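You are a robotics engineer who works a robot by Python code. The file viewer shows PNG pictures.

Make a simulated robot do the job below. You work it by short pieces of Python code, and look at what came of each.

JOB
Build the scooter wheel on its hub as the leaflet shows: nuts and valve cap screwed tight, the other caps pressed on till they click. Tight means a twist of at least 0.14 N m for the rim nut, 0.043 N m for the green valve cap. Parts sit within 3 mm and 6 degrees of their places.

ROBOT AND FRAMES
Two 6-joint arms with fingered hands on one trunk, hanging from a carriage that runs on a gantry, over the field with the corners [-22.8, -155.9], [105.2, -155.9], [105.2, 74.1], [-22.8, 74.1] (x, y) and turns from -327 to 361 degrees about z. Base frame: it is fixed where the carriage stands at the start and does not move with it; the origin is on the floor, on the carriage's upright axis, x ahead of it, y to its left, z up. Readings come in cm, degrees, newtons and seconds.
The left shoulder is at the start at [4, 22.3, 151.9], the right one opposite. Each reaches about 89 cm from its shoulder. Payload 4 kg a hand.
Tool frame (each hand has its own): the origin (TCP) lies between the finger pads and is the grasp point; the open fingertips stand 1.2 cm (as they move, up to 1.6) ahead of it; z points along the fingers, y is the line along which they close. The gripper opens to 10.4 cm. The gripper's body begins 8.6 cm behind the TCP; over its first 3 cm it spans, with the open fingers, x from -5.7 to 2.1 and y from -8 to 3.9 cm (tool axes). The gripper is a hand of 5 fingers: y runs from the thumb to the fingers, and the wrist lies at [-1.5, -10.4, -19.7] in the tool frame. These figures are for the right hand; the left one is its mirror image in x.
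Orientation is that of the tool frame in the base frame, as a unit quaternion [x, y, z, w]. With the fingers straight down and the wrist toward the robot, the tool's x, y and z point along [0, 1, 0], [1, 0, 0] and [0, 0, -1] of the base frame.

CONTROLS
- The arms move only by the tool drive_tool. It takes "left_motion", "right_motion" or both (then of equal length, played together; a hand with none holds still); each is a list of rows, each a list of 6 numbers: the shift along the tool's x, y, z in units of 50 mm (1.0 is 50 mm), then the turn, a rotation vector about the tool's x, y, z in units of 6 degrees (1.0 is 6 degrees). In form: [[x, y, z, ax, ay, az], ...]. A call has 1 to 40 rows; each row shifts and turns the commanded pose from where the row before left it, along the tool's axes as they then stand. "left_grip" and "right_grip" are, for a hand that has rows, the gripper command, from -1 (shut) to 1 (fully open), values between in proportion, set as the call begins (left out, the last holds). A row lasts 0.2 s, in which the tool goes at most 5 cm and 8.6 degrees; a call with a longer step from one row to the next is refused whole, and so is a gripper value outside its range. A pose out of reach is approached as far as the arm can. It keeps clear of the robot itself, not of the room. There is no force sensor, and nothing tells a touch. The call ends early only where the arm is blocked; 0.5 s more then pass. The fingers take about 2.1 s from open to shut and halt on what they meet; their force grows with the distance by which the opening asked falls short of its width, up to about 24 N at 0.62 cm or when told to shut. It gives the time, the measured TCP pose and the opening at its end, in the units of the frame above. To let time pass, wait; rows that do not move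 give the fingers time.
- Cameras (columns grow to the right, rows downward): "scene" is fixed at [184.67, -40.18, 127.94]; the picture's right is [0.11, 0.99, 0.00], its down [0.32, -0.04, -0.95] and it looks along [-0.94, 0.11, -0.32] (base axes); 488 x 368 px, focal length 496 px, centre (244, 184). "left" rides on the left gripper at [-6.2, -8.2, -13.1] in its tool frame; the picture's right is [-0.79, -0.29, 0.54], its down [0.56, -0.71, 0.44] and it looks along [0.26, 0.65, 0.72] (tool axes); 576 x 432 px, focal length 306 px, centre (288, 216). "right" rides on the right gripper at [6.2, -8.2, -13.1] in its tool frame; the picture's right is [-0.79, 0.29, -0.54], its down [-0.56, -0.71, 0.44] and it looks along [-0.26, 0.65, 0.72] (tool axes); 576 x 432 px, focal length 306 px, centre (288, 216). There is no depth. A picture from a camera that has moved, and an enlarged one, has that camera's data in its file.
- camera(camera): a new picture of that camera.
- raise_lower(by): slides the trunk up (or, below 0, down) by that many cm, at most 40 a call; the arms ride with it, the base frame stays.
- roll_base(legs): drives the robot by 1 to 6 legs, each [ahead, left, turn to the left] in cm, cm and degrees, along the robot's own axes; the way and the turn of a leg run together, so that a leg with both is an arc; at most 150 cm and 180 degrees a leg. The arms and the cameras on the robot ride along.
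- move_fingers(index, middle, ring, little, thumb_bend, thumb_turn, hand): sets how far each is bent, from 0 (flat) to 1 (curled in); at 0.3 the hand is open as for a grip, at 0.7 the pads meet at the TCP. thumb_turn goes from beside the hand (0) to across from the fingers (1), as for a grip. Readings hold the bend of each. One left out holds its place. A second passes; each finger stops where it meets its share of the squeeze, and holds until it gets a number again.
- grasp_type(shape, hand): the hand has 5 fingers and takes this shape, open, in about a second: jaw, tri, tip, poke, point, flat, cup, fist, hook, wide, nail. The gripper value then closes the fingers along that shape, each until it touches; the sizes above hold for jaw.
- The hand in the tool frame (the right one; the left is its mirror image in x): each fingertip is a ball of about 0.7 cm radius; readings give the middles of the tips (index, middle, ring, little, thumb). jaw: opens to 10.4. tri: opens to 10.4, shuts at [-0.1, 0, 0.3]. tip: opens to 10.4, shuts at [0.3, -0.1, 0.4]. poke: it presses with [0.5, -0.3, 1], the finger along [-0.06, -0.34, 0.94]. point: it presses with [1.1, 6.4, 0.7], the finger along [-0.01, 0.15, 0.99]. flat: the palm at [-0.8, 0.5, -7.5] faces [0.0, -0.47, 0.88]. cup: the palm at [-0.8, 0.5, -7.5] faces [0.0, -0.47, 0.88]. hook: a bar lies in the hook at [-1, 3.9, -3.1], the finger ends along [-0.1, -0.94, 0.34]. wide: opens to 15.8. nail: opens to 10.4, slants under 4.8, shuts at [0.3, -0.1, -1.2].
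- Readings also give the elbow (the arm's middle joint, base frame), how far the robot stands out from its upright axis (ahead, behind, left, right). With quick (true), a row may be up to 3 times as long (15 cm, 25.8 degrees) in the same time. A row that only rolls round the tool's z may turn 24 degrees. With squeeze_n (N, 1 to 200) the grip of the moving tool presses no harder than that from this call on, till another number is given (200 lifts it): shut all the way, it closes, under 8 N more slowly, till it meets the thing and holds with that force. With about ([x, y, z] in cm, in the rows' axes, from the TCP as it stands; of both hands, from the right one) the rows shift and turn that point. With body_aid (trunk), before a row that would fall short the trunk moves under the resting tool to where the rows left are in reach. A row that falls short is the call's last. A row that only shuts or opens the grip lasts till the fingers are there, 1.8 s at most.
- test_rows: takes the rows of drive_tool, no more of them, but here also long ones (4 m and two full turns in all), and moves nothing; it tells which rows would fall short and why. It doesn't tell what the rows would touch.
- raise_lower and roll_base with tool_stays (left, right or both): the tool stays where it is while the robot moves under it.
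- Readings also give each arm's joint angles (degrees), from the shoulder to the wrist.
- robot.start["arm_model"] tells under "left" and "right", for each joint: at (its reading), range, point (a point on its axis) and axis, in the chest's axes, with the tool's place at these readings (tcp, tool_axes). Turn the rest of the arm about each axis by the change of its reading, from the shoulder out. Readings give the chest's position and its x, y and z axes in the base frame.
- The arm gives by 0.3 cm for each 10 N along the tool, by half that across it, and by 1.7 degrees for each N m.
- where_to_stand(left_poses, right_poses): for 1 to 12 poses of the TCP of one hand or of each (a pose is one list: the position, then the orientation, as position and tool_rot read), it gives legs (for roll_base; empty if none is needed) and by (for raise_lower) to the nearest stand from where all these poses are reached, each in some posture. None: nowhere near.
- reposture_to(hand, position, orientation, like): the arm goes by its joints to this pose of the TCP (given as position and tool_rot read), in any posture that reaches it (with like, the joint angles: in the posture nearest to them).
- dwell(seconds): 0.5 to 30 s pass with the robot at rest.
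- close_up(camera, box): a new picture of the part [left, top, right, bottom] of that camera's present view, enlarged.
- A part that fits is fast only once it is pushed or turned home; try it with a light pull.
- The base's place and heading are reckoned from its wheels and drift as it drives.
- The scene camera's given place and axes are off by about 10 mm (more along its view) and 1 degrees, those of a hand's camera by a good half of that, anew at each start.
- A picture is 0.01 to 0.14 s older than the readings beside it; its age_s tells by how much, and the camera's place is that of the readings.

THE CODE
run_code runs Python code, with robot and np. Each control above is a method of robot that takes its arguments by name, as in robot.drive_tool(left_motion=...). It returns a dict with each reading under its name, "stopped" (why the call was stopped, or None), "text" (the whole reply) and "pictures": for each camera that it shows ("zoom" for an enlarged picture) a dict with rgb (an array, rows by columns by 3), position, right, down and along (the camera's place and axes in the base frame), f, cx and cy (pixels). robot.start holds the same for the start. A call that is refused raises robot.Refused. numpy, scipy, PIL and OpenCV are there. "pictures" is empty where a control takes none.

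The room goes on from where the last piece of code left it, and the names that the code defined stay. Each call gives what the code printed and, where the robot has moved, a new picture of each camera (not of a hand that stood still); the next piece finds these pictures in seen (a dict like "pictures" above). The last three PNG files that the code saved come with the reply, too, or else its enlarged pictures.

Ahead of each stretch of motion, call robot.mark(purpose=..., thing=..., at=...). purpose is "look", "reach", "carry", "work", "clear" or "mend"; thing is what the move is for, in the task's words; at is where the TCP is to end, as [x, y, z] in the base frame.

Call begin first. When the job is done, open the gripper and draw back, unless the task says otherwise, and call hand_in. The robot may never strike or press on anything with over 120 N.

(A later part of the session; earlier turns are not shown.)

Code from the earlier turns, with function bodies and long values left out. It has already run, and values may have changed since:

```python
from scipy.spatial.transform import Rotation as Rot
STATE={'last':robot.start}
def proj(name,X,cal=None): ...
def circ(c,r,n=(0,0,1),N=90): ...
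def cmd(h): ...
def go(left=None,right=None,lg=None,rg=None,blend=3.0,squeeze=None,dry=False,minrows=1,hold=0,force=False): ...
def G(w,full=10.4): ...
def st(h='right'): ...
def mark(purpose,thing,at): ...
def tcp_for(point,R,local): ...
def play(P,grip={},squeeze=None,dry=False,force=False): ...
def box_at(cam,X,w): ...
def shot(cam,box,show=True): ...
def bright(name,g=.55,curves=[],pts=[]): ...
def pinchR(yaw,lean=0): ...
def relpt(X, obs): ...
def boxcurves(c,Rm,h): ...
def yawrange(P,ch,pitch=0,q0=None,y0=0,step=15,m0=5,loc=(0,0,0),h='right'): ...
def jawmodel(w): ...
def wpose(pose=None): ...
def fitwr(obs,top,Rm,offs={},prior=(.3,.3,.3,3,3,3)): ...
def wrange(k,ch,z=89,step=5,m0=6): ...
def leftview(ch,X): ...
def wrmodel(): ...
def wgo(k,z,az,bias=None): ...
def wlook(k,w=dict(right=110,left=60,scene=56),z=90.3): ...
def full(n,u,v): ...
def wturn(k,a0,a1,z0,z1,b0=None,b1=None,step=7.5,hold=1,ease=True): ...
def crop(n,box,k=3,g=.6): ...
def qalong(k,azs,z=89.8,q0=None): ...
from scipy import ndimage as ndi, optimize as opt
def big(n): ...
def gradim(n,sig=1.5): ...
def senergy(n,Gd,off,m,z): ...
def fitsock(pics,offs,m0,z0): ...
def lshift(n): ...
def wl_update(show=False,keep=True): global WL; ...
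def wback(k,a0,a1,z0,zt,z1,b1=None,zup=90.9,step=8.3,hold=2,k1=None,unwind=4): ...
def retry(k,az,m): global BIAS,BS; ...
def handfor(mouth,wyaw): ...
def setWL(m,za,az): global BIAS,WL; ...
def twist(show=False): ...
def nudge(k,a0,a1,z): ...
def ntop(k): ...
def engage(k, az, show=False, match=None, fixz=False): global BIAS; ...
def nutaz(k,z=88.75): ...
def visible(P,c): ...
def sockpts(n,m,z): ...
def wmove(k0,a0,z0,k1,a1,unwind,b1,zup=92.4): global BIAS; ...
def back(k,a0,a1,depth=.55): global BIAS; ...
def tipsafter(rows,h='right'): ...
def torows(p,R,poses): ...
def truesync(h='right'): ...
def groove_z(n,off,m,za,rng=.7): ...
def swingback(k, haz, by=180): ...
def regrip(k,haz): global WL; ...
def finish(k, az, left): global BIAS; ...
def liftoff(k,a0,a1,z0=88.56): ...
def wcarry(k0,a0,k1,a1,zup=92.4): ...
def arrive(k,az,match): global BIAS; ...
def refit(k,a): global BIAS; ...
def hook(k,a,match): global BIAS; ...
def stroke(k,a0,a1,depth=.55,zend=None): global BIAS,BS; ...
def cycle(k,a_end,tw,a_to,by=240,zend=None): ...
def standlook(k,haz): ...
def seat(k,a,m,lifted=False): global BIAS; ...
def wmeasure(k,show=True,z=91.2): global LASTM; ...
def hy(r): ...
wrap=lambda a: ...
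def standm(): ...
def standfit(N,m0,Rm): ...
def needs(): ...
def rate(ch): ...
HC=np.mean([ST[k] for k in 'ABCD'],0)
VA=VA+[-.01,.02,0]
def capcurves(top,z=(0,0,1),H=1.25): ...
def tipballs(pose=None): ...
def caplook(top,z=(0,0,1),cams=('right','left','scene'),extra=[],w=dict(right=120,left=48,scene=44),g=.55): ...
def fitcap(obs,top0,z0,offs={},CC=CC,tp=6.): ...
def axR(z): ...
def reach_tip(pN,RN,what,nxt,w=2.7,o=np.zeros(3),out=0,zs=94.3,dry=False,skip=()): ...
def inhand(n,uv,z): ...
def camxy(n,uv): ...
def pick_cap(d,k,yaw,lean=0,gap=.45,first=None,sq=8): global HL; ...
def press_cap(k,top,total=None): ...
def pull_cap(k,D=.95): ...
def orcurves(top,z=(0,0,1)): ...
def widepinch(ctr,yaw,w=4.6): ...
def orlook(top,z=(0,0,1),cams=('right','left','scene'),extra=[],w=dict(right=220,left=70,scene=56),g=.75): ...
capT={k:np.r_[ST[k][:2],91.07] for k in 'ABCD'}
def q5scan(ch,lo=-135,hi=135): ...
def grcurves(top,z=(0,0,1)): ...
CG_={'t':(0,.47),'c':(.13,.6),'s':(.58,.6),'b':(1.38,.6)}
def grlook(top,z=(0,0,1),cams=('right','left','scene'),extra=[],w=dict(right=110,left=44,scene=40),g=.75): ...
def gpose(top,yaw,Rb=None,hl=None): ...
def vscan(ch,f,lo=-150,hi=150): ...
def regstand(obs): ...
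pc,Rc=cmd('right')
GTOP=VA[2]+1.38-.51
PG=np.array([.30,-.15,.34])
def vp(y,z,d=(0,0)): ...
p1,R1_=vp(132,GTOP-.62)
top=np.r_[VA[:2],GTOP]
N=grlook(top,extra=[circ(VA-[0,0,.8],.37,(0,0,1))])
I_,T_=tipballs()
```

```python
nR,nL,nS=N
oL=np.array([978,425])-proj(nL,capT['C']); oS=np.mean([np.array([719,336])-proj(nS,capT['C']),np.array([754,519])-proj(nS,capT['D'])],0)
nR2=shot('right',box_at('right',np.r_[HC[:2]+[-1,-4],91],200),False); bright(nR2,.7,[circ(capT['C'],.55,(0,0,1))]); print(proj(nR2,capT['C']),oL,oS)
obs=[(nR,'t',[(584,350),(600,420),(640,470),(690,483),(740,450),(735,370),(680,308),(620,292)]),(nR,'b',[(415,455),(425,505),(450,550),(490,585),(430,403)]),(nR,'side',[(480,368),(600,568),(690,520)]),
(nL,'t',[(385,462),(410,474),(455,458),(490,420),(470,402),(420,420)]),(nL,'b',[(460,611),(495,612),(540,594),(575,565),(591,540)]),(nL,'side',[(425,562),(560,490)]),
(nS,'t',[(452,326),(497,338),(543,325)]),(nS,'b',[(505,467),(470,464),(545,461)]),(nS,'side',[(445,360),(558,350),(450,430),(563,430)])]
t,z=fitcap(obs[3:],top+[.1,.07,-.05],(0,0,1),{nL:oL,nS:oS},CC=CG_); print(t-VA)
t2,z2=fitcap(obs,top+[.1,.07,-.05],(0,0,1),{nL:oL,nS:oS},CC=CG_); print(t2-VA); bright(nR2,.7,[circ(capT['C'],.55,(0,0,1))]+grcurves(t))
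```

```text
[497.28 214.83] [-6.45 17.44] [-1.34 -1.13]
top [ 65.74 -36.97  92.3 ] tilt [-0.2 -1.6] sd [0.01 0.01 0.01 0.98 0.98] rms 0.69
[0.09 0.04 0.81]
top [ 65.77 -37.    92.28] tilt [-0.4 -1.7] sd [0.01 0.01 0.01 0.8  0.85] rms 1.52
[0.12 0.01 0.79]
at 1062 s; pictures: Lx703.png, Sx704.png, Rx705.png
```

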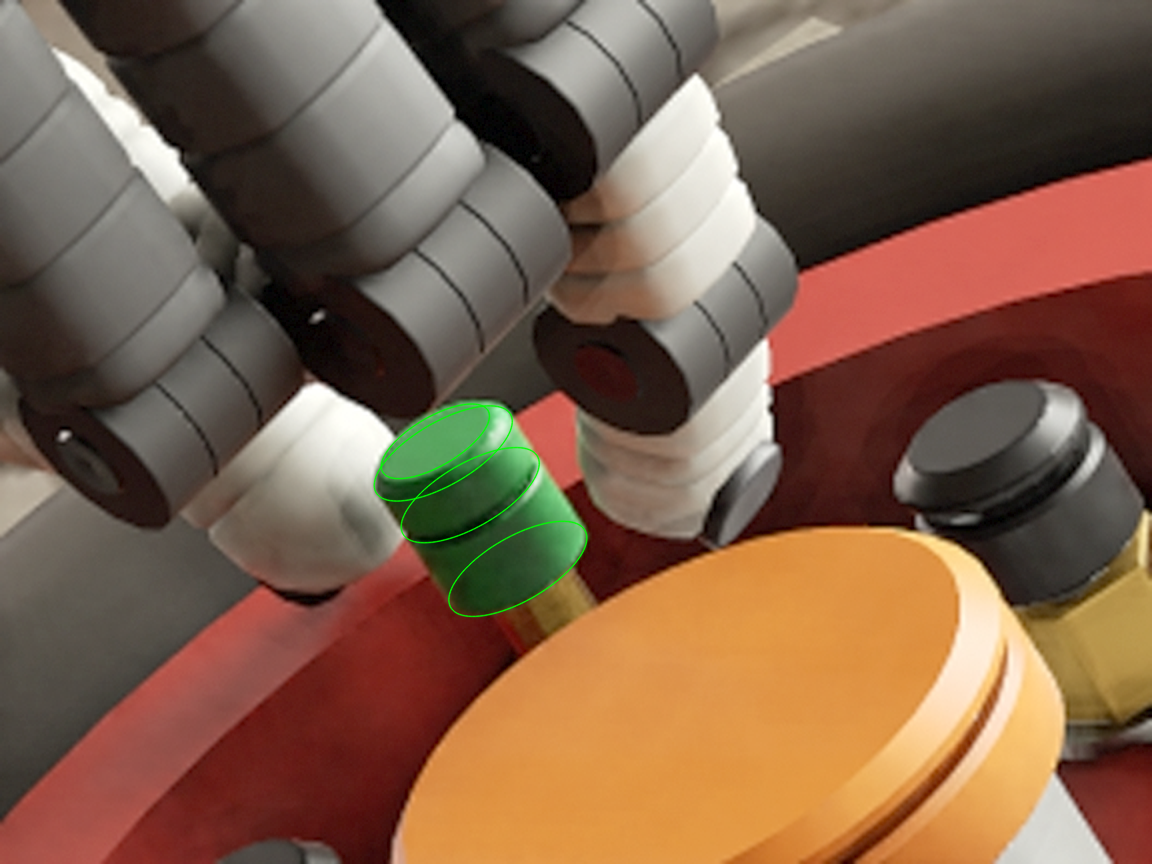

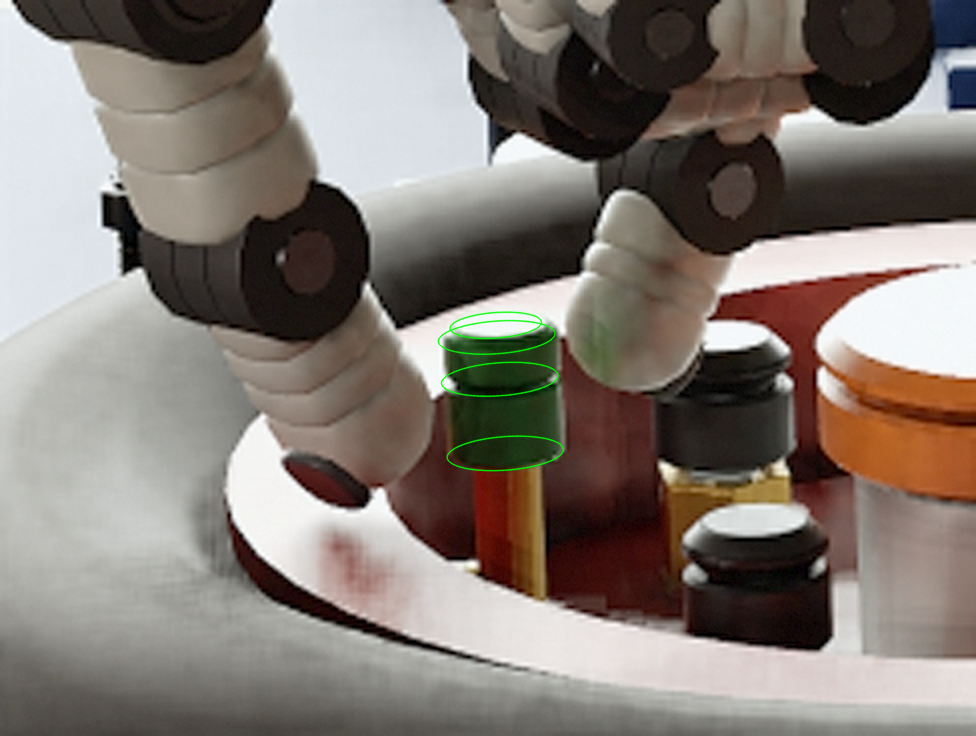

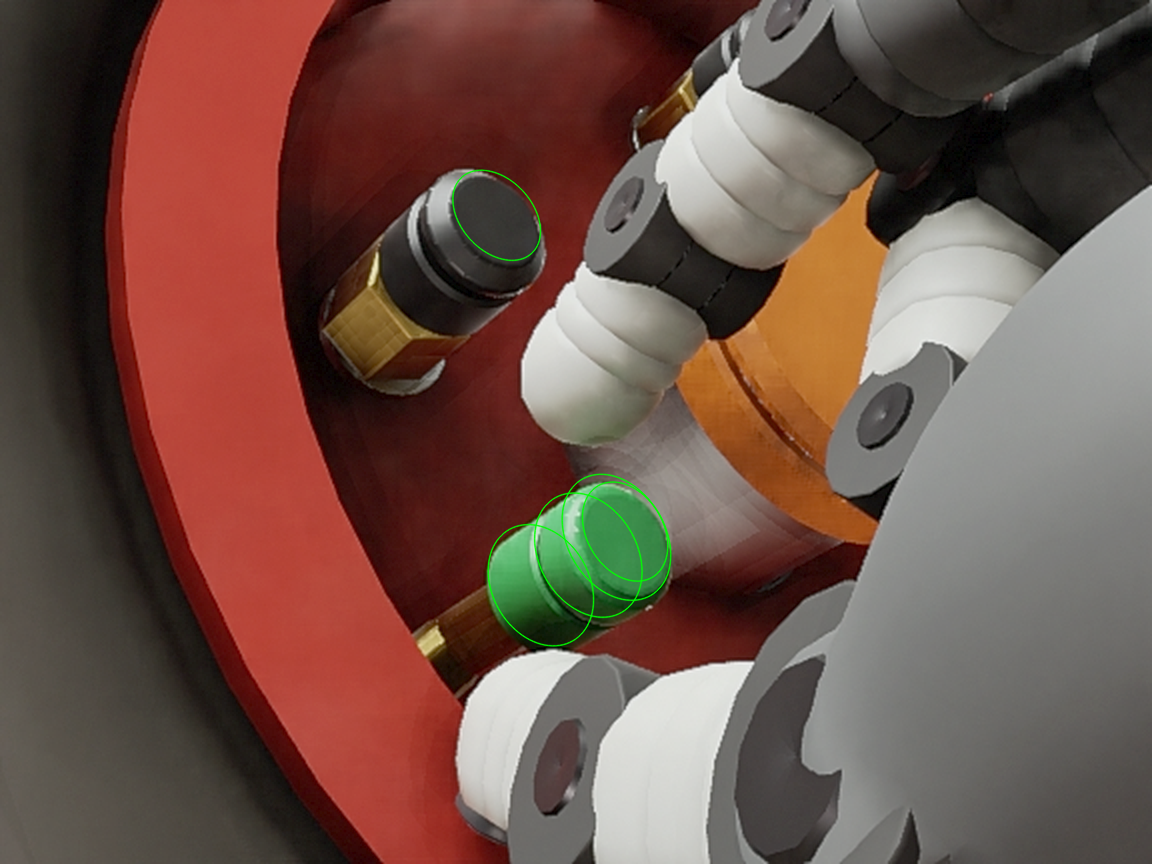

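```python
VA0=VA.copy(); VA=VA0+[.11,.055,0]; GTOP=92.30
def rimfit(show=True):
    nl=shot('left',box_at('left',np.r_[HC[:2],90.5],100),False); ns=shot('scene',box_at('scene',np.r_[HC[:2],90.5],72),False)
    for n in(nl,ns): bright(n,.8,[circ(np.r_[HC[:2],90.7],6.95,(0,0,1)),circ(np.r_[HC[:2],90.7],8.3,(0,0,1))]+[circ(capT[k],.55,(0,0,1)) for k in 'ABCD'])
    print(nl,ns,[{k:proj(n,X).round().tolist() for k,X in capT.items()} for n in(nl,ns)]); return nl,ns
nl,ns=rimfit()
```

```text
Lx706 Sx707 [{'A': [416.0, 604.0], 'B': [776.0, 386.0], 'C': [629.0, 248.0], 'D': [306.0, 450.0]}, {'A': [682.0, 394.0], 'B': [644.0, 294.0], 'C': [305.0, 310.0], 'D': [325.0, 412.0]}]
at 1062 s; pictures: Lx706.png, Sx707.png
```

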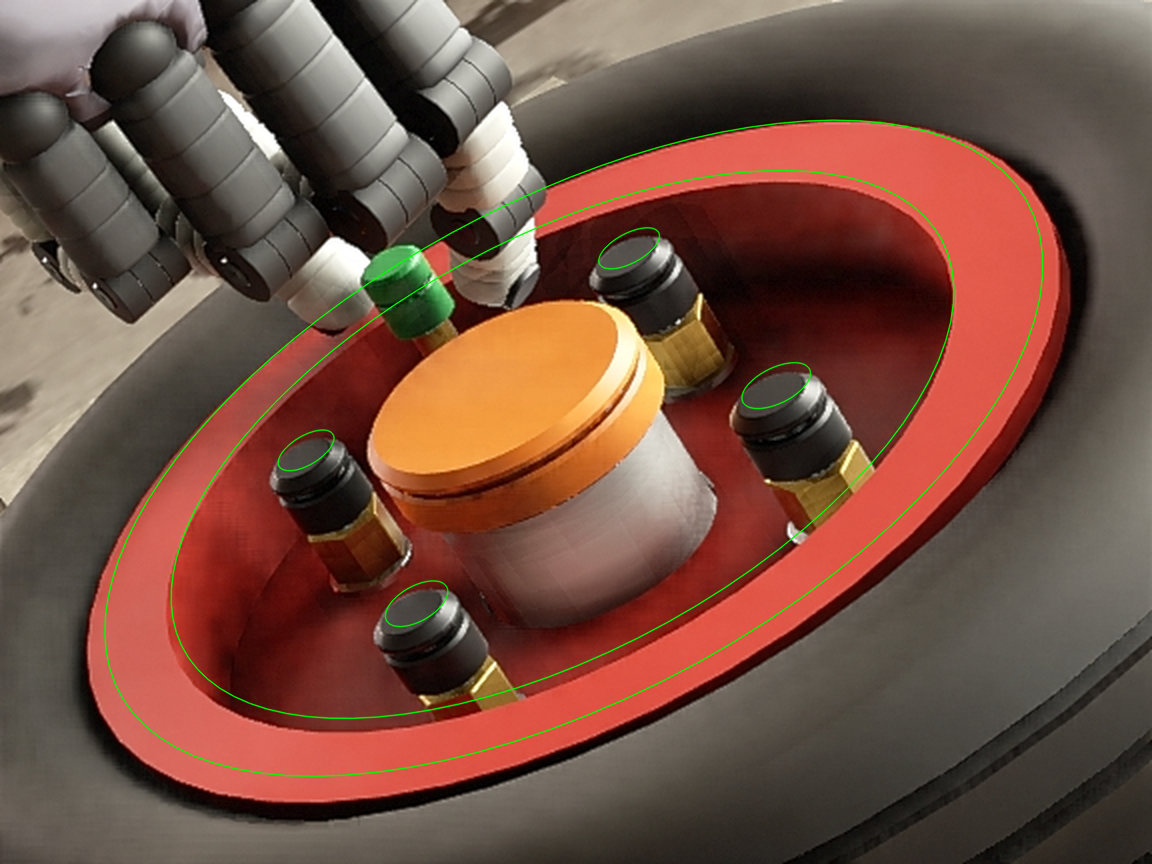

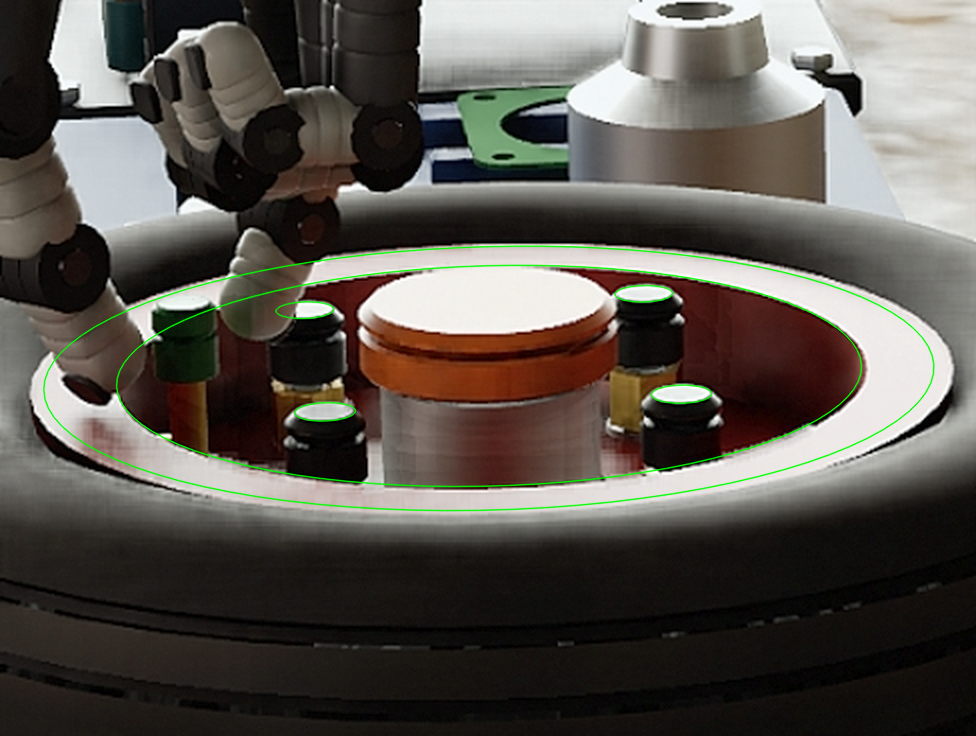

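```python
PG=np.array([.28,-.15,.34])
SB=box_at('scene',np.r_[VA[:2],91.4],40)
def capz(show=True):
    n=shot('scene',SB,False); im=big(n).astype(float); u,v=proj(n,np.r_[VA[:2],90.8]).astype(int)
    col=im[v-60:v+70,u-14:u+15].mean(1); s=ndi.gaussian_filter1d((col[:,0]-col[:,1])/(col.sum(1)+30),1.5); lo,hi=np.percentile(s[:40],50),np.percentile(s[-35:],50)
    i=np.where(s<(lo+hi)/2)[0].max(); vv=v-60+i+((lo+hi)/2-s[i])/(s[i+1]-s[i])+.5
    zz=np.arange(90.2,91.4,.002); V=proj(n,np.c_[np.full_like(zz,VA[0]+.6),np.full_like(zz,VA[1]),zz])[:,1]; zb=np.interp(vv,V[::-1],zz[::-1])
    print(n,'edge row',round(vv,1),'cap bottom',round(zb,3),'top',round(zb+1.38,3))
    if show: bright(n,.7,grcurves(np.r_[VA[:2],zb+1.38]))
    return zb+1.38
capz(False)
p1,R1_=vp(132,91.68); print(p1-cmd('right')[0]); mark('work','green valve cap',vp(-126,91.6)[0])
go(right=[(p1,R1_,.3)]); play({'right':[(p1,R1_)]*5},{'right':-1},squeeze=6); st('right')
GTOP=capz(); N=grlook(np.r_[VA[:2],GTOP],cams=('right','left'))
```

```text
Sx708 edge row 443.5 cap bottom 90.934 top 92.314
[ 0.09  0.05 -0.06]
right t 1064.4 pos [ 65.96 -36.78  92.07] err [ 0.01 -0.07  0.05] roterr [-0.1   0.13 -0.08] w 1.06 bend [0.69, 0.97, 0.99, 0.99, 0.65, 1.0] 
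  tips [[0.62, 0.89, 0.42], [-1.05, -0.37, -5.24], [-2.63, -0.58, -6.1], [-4.24, -0.88, -6.55], [0.02, -1.3, 0.28]] q [-4.3, 28.8, 0.0, 85.3, 63.4, -104.2, -119.9]
Sx709 edge row 444.2 cap bottom 90.927 top 92.307
['Rx710', 'Lx711'] [[650.0, 381.0], [466.0, 397.0]]
at 1064 s; pictures: scene, right, Sx709.png, Rx710.png, Lx711.png
```

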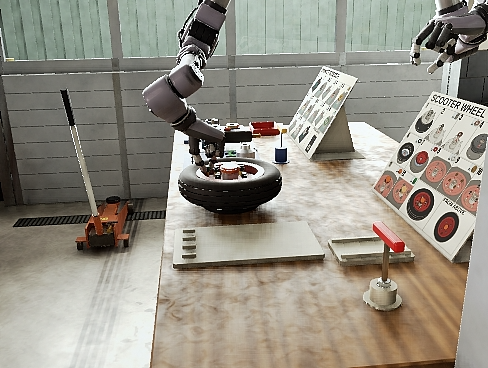

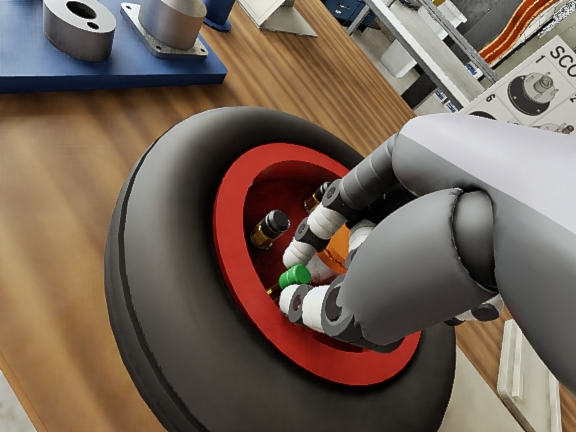

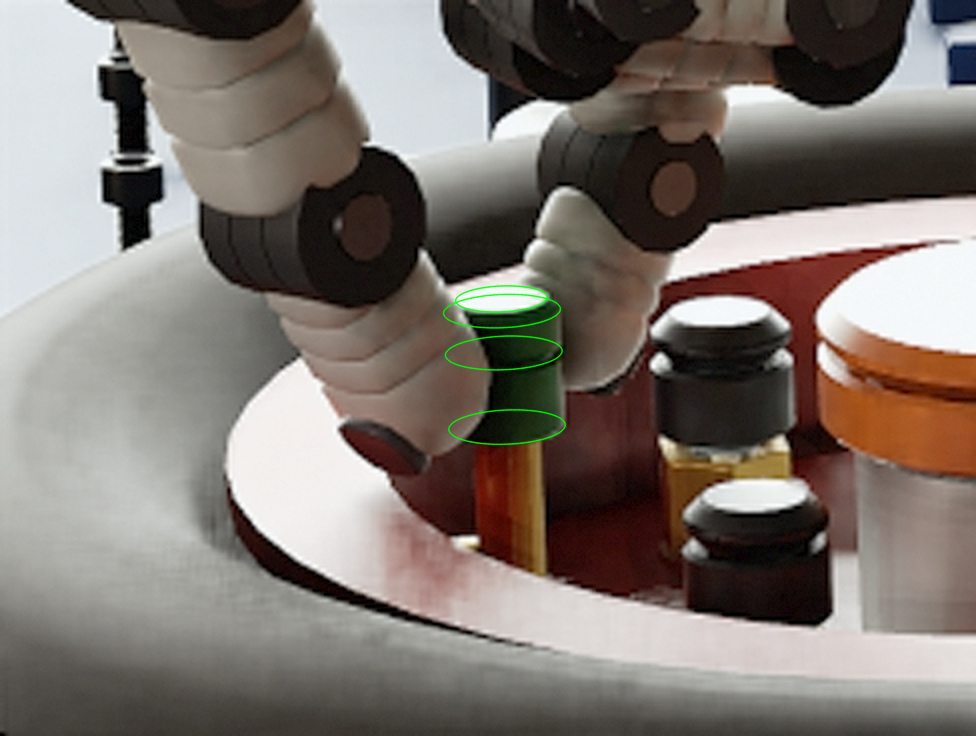

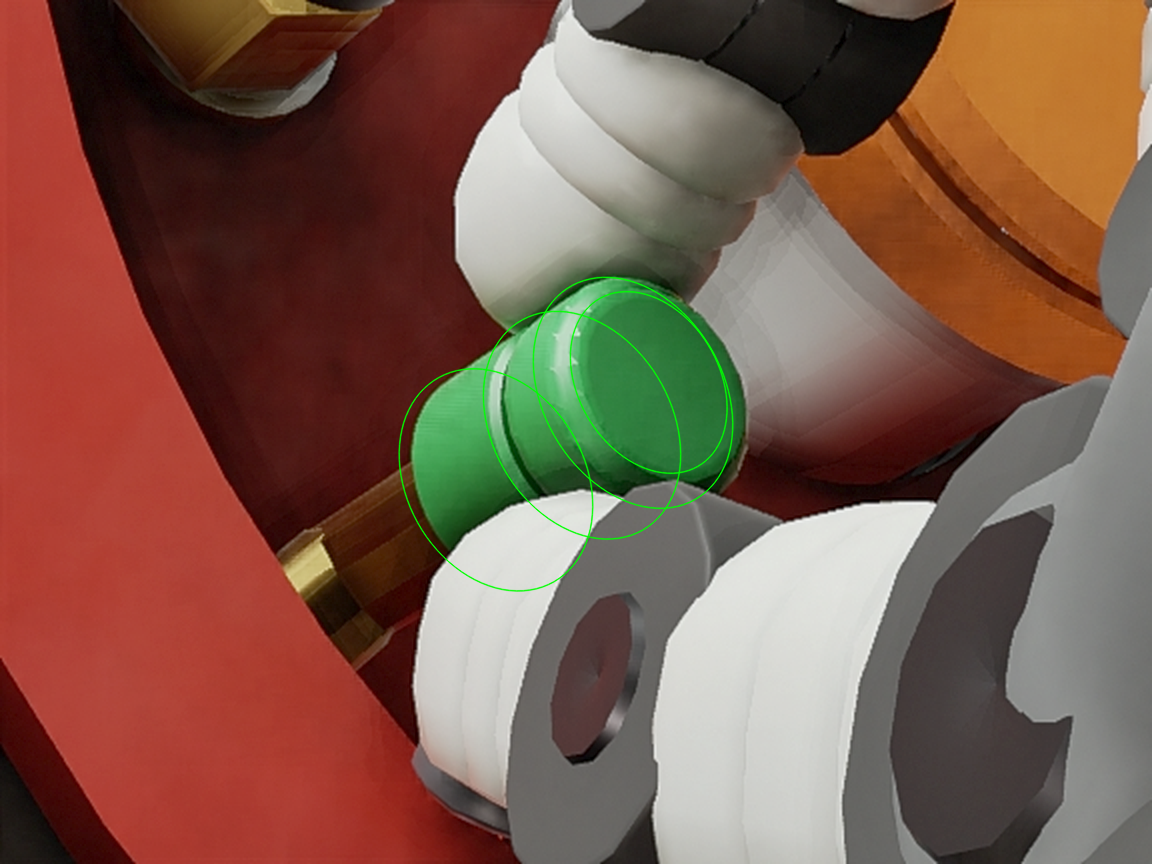

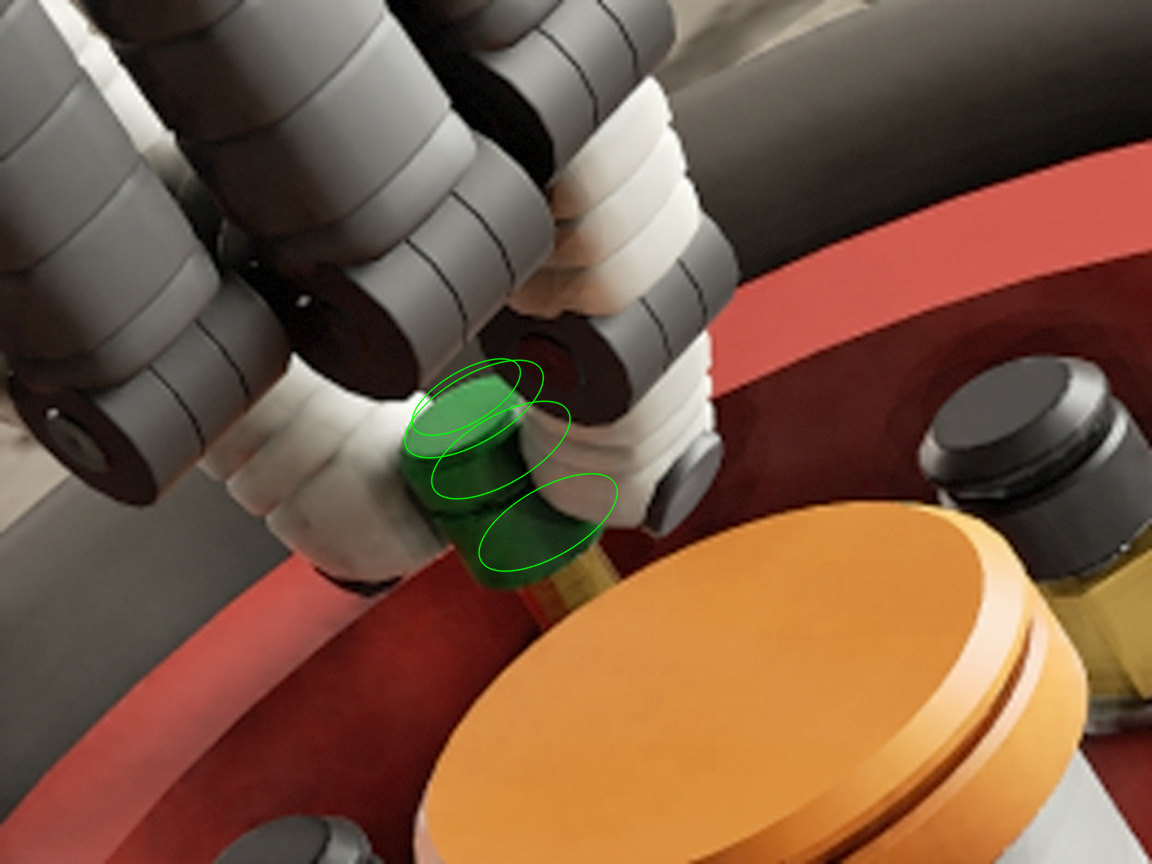

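```python
def arc(y0,y1,z0,z1,step=8.0,d=(0,0)):
    n=int(np.ceil(abs(y1-y0)/step)); w=np.ones(n+2); w[0]=w[-1]=.35; w[1]=w[-2]=.75; T=np.cumsum(w)/w.sum()
    return [vp(y0+(y1-y0)*t,z0+(z1-z0)*t,d) for t in T]
play({'right':arc(132,40,91.68,91.63)}); st('right')
GTOP=capz(); N=grlook(np.r_[VA[:2],GTOP],cams=('right','left'))
```

```text
right t 1067.7 pos [ 66.1  -37.14  91.96] err [ 0.1   0.02 -0.01] roterr [ 0.07 -0.25 -0.2 ] w 0.85 bend [0.68, 0.97, 0.99, 1.0, 0.66, 1.0] 
  tips [[0.62, 0.89, 0.42], [-1.05, -0.37, -5.24], [-2.74, -0.57, -6.13], [-4.15, -0.8, -6.71], [0.02, -1.3, 0.28]] q [-36.6, 36.1, 0.0, 106.2, 55.8, -29.6, -34.6]
Sx712 edge row 446.9 cap bottom 90.898 top 92.278
['Rx713', 'Lx714'] [[650.0, 373.0], [460.0, 410.0]]
at 1068 s; pictures: scene, right, Sx712.png, Rx713.png, Lx714.png
```

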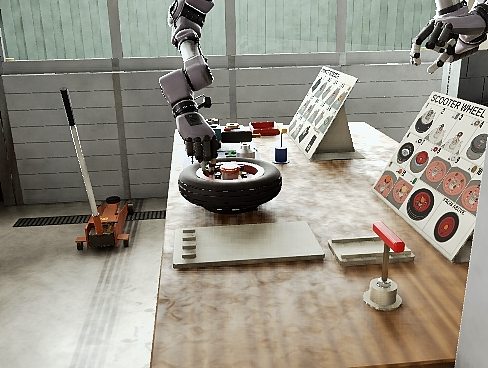

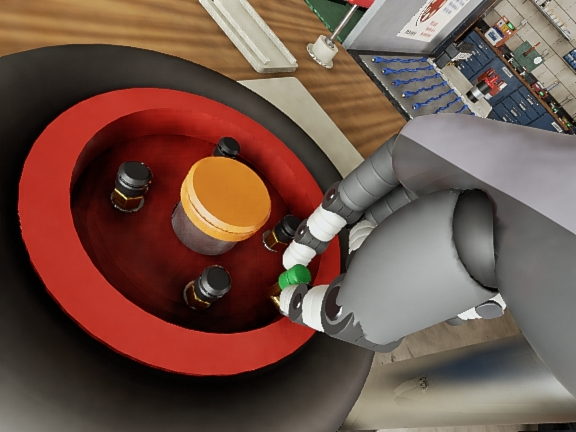

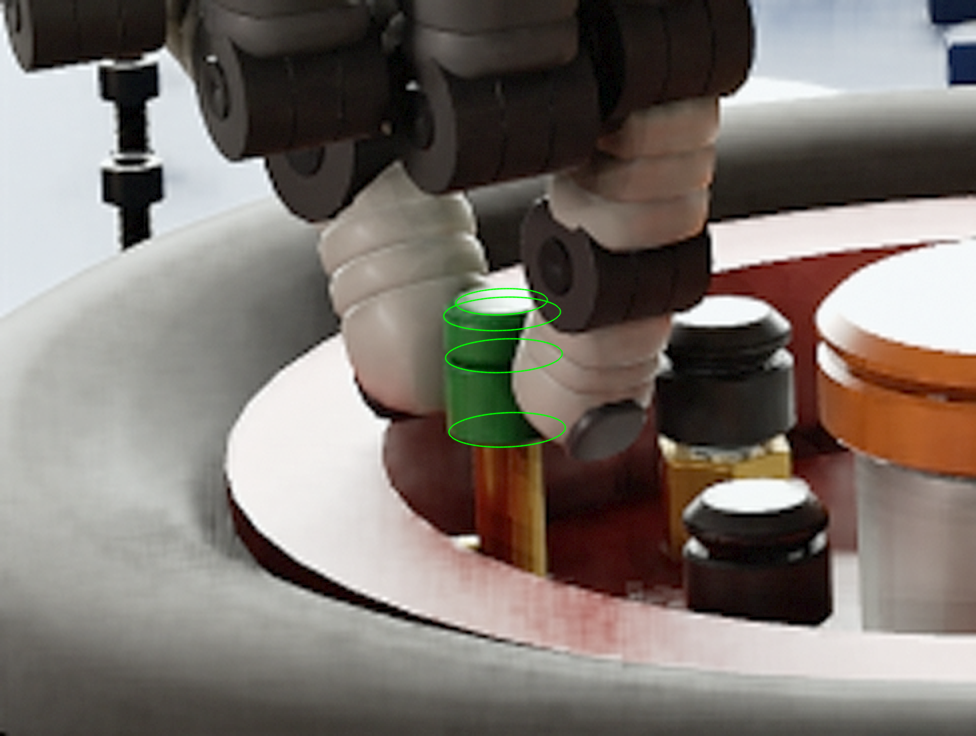

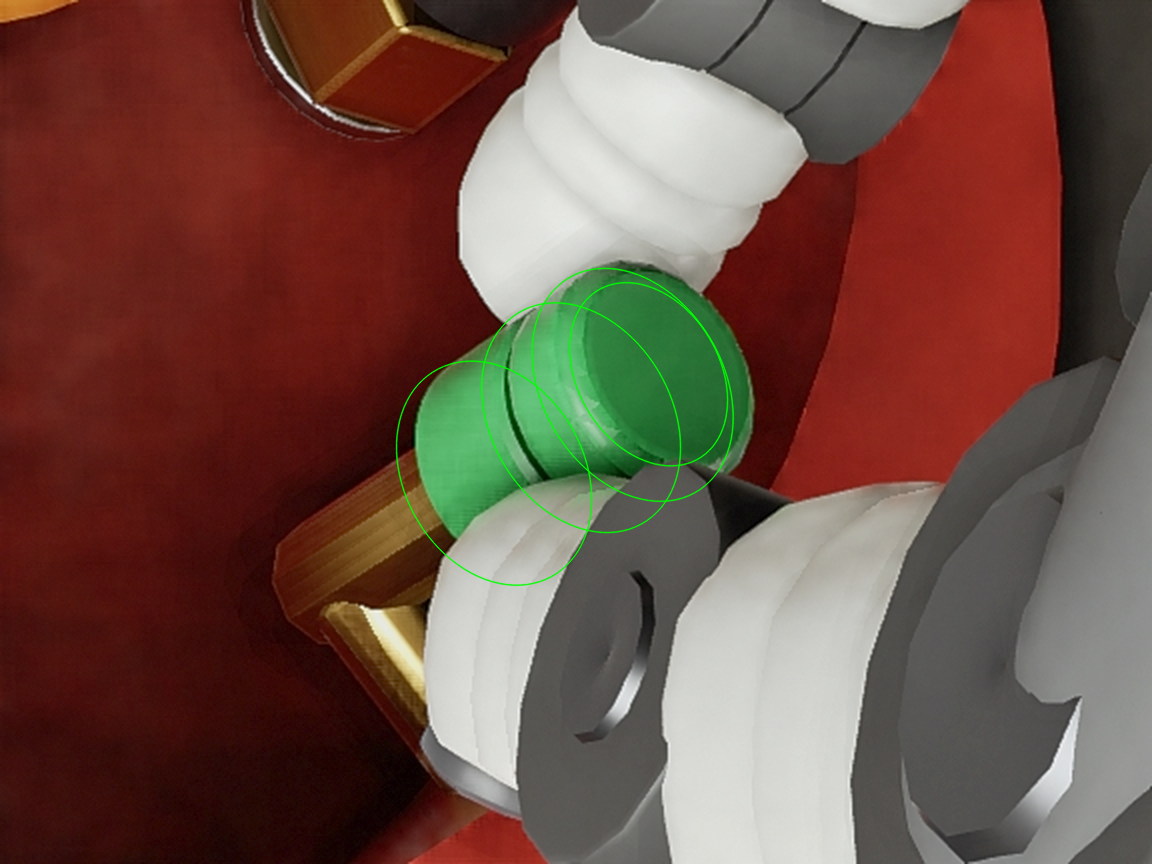

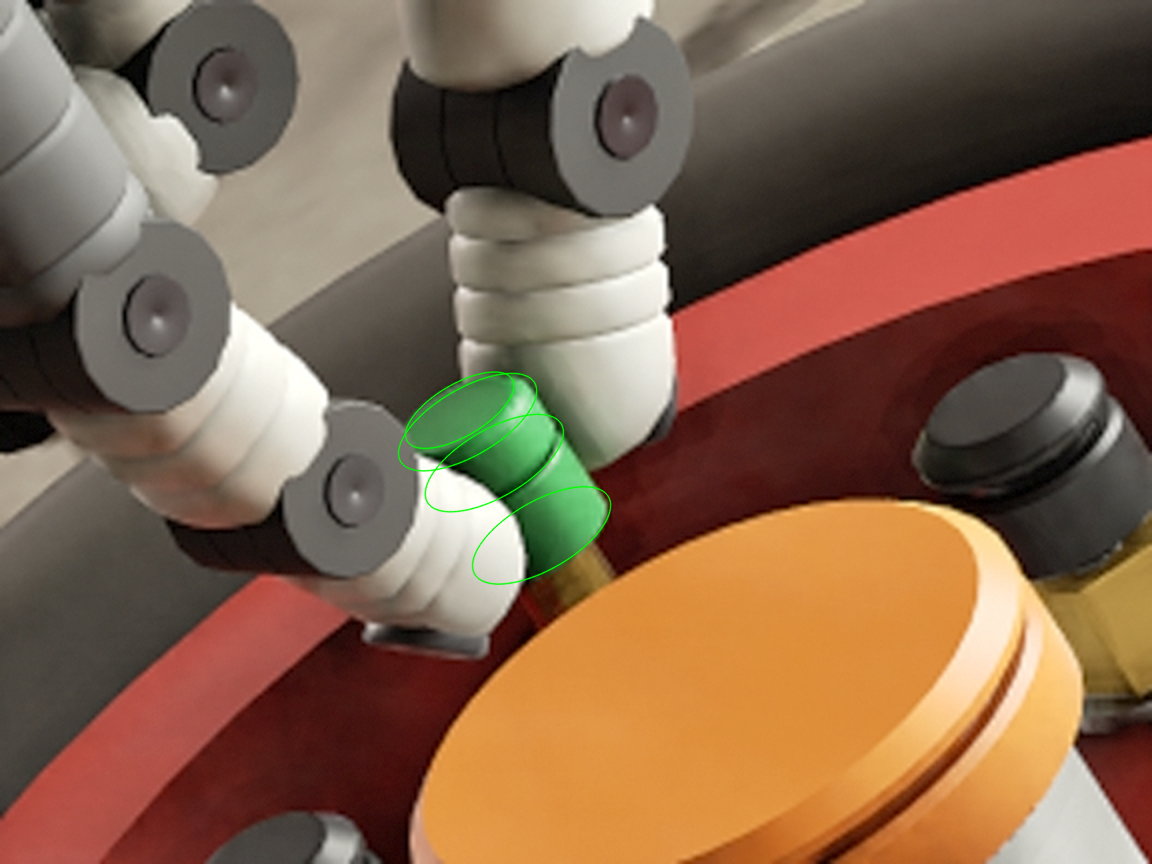

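```python
play({'right':arc(40,-126,91.63,91.60)}); st('right')
GTOP=capz(); N=grlook(np.r_[VA[:2],GTOP],cams=('right','left'))
```

```text
right t 1072.6 pos [ 65.39 -36.71  91.99] err [-0.09  0.1   0.05] roterr [-0.13 -0.1  -0.01] w 0.89 bend [0.69, 0.97, 0.99, 1.0, 0.65, 1.0] 
  tips [[0.62, 0.89, 0.42], [-1.05, -0.37, -5.24], [-2.74, -0.57, -6.13], [-4.15, -0.8, -6.71], [0.02, -1.3, 0.28]] q [-6.0, 0.6, 0.0, 84.0, -27.6, -108.0, 137.0]
Sx715 edge row 448.3 cap bottom 90.883 top 92.263
['Rx716', 'Lx717'] [[671.0, 394.0], [464.0, 412.0]]
at 1073 s; pictures: scene, right, Sx715.png, Rx716.png, Lx717.png
```

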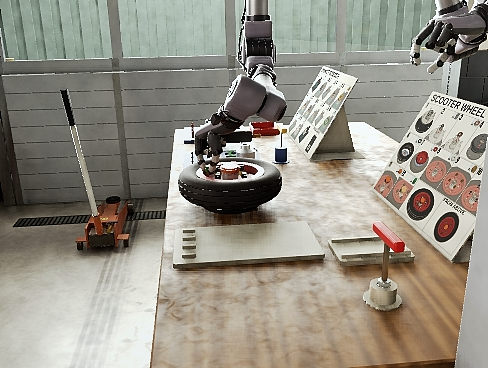

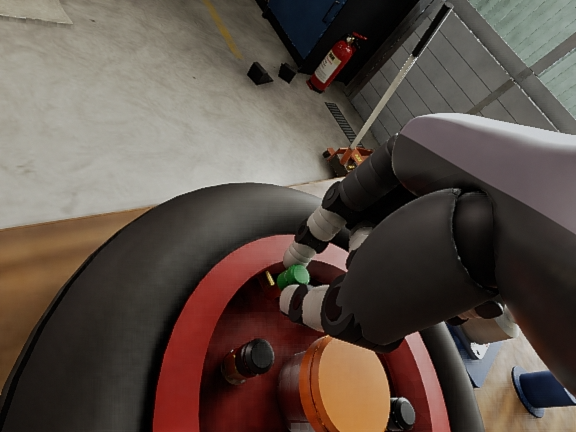

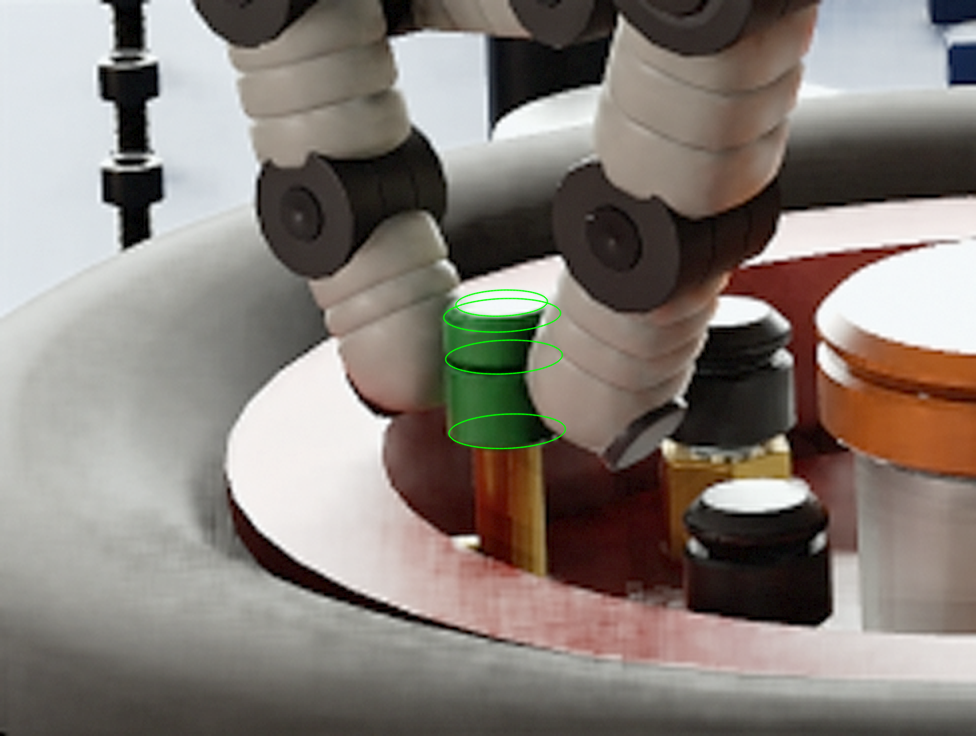

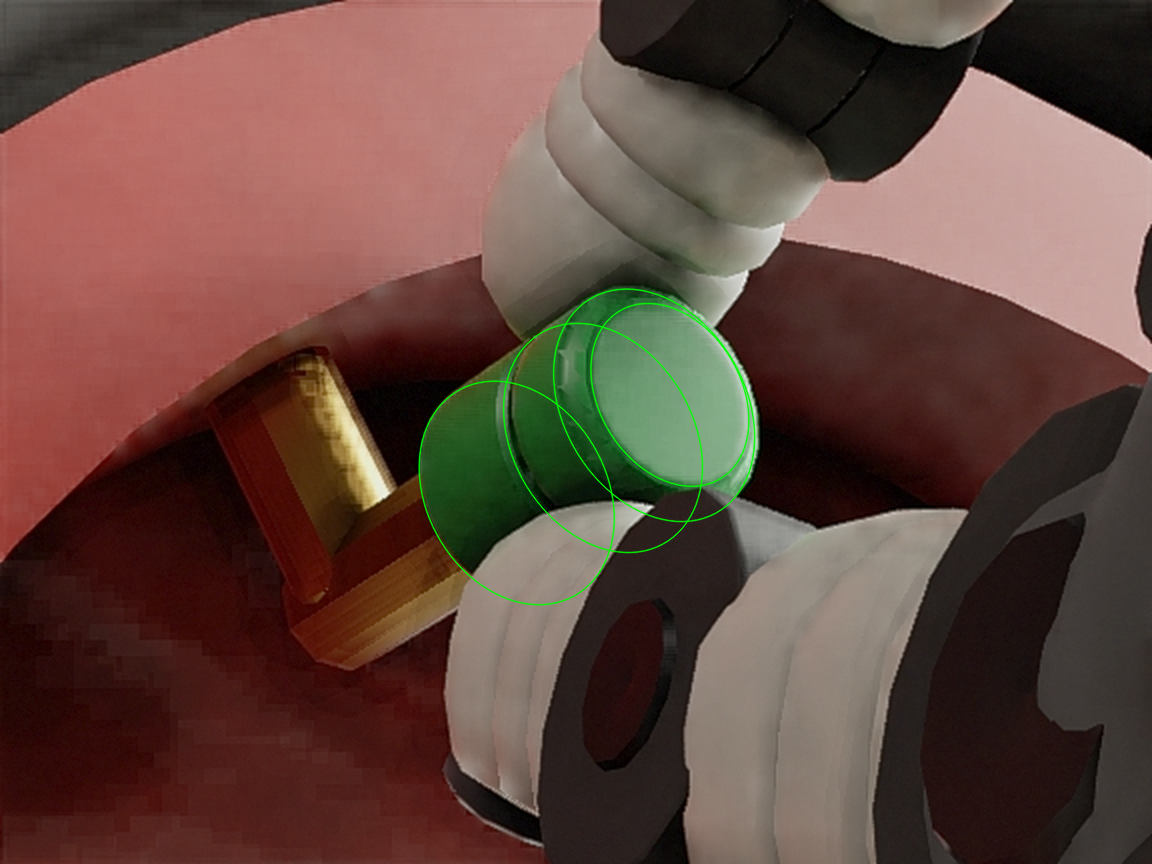

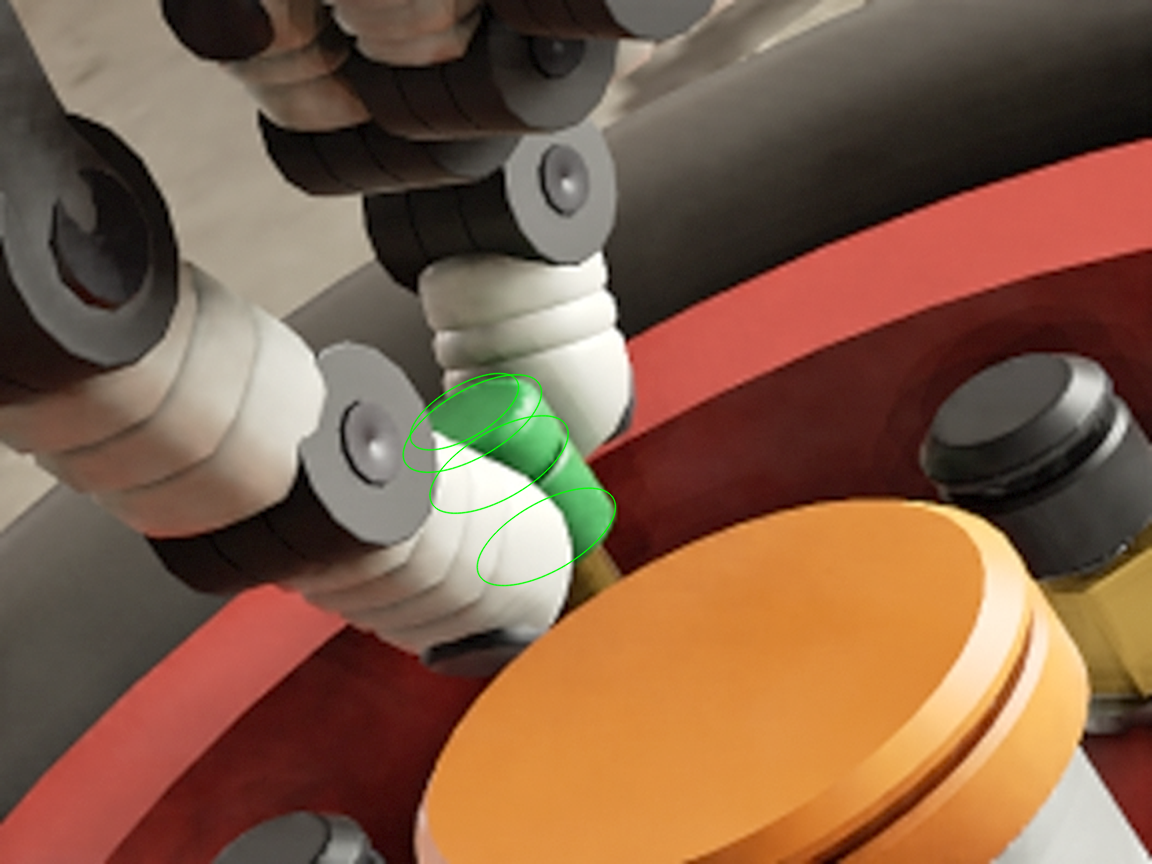

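```python
import inspect
z=91.60
mark('work','green valve cap',vp(-126,z)[0])
play({'right':[vp(-126,z)]*3},{'right':G(2.2)},squeeze=200)
print(STATE['last']['right_grip_width'])
play({'right':arc(-126,132,z,z)})
play({'right':[vp(132,z)]*5},{'right':-1},squeeze=9)
r=STATE['last']; print(r['right_grip_width'],r['right_fingertips'][0],r['right_fingertips'][4],[b.round(2) for b in tipballs()])
play({'right':arc(132,-126,z,z-.03)})
r=STATE['last']; print(r['clock'],r['right_grip_width'],r['right_fingertips'][0],r['right_fingertips'][4],[b.round(2) for b in tipballs()])
t=capz()
grlook(np.r_[VA[:2],t],cams=('right','left'))
```

```text
2.22
0.02 [0.48, -0.08, 0.28] [-0.04, -1.14, 0.3] [array([ 65.06, -37.39,  91.91]), array([ 66.  , -38.1 ,  91.81])]
1091.5 0.0 [0.51, -1.04, -0.17] [-0.42, 0.28, 0.07] [array([ 66.65, -36.03,  92.1 ]), array([ 65.03, -36.16,  91.93])]
Sx718 edge row 447.2 cap bottom 90.894 top 92.274
['Rx719', 'Lx720'] [[654.0, 396.0], [495.0, 399.0]]
at 1092 s; pictures: scene, right, Sx718.png, Rx719.png, Lx720.png
```

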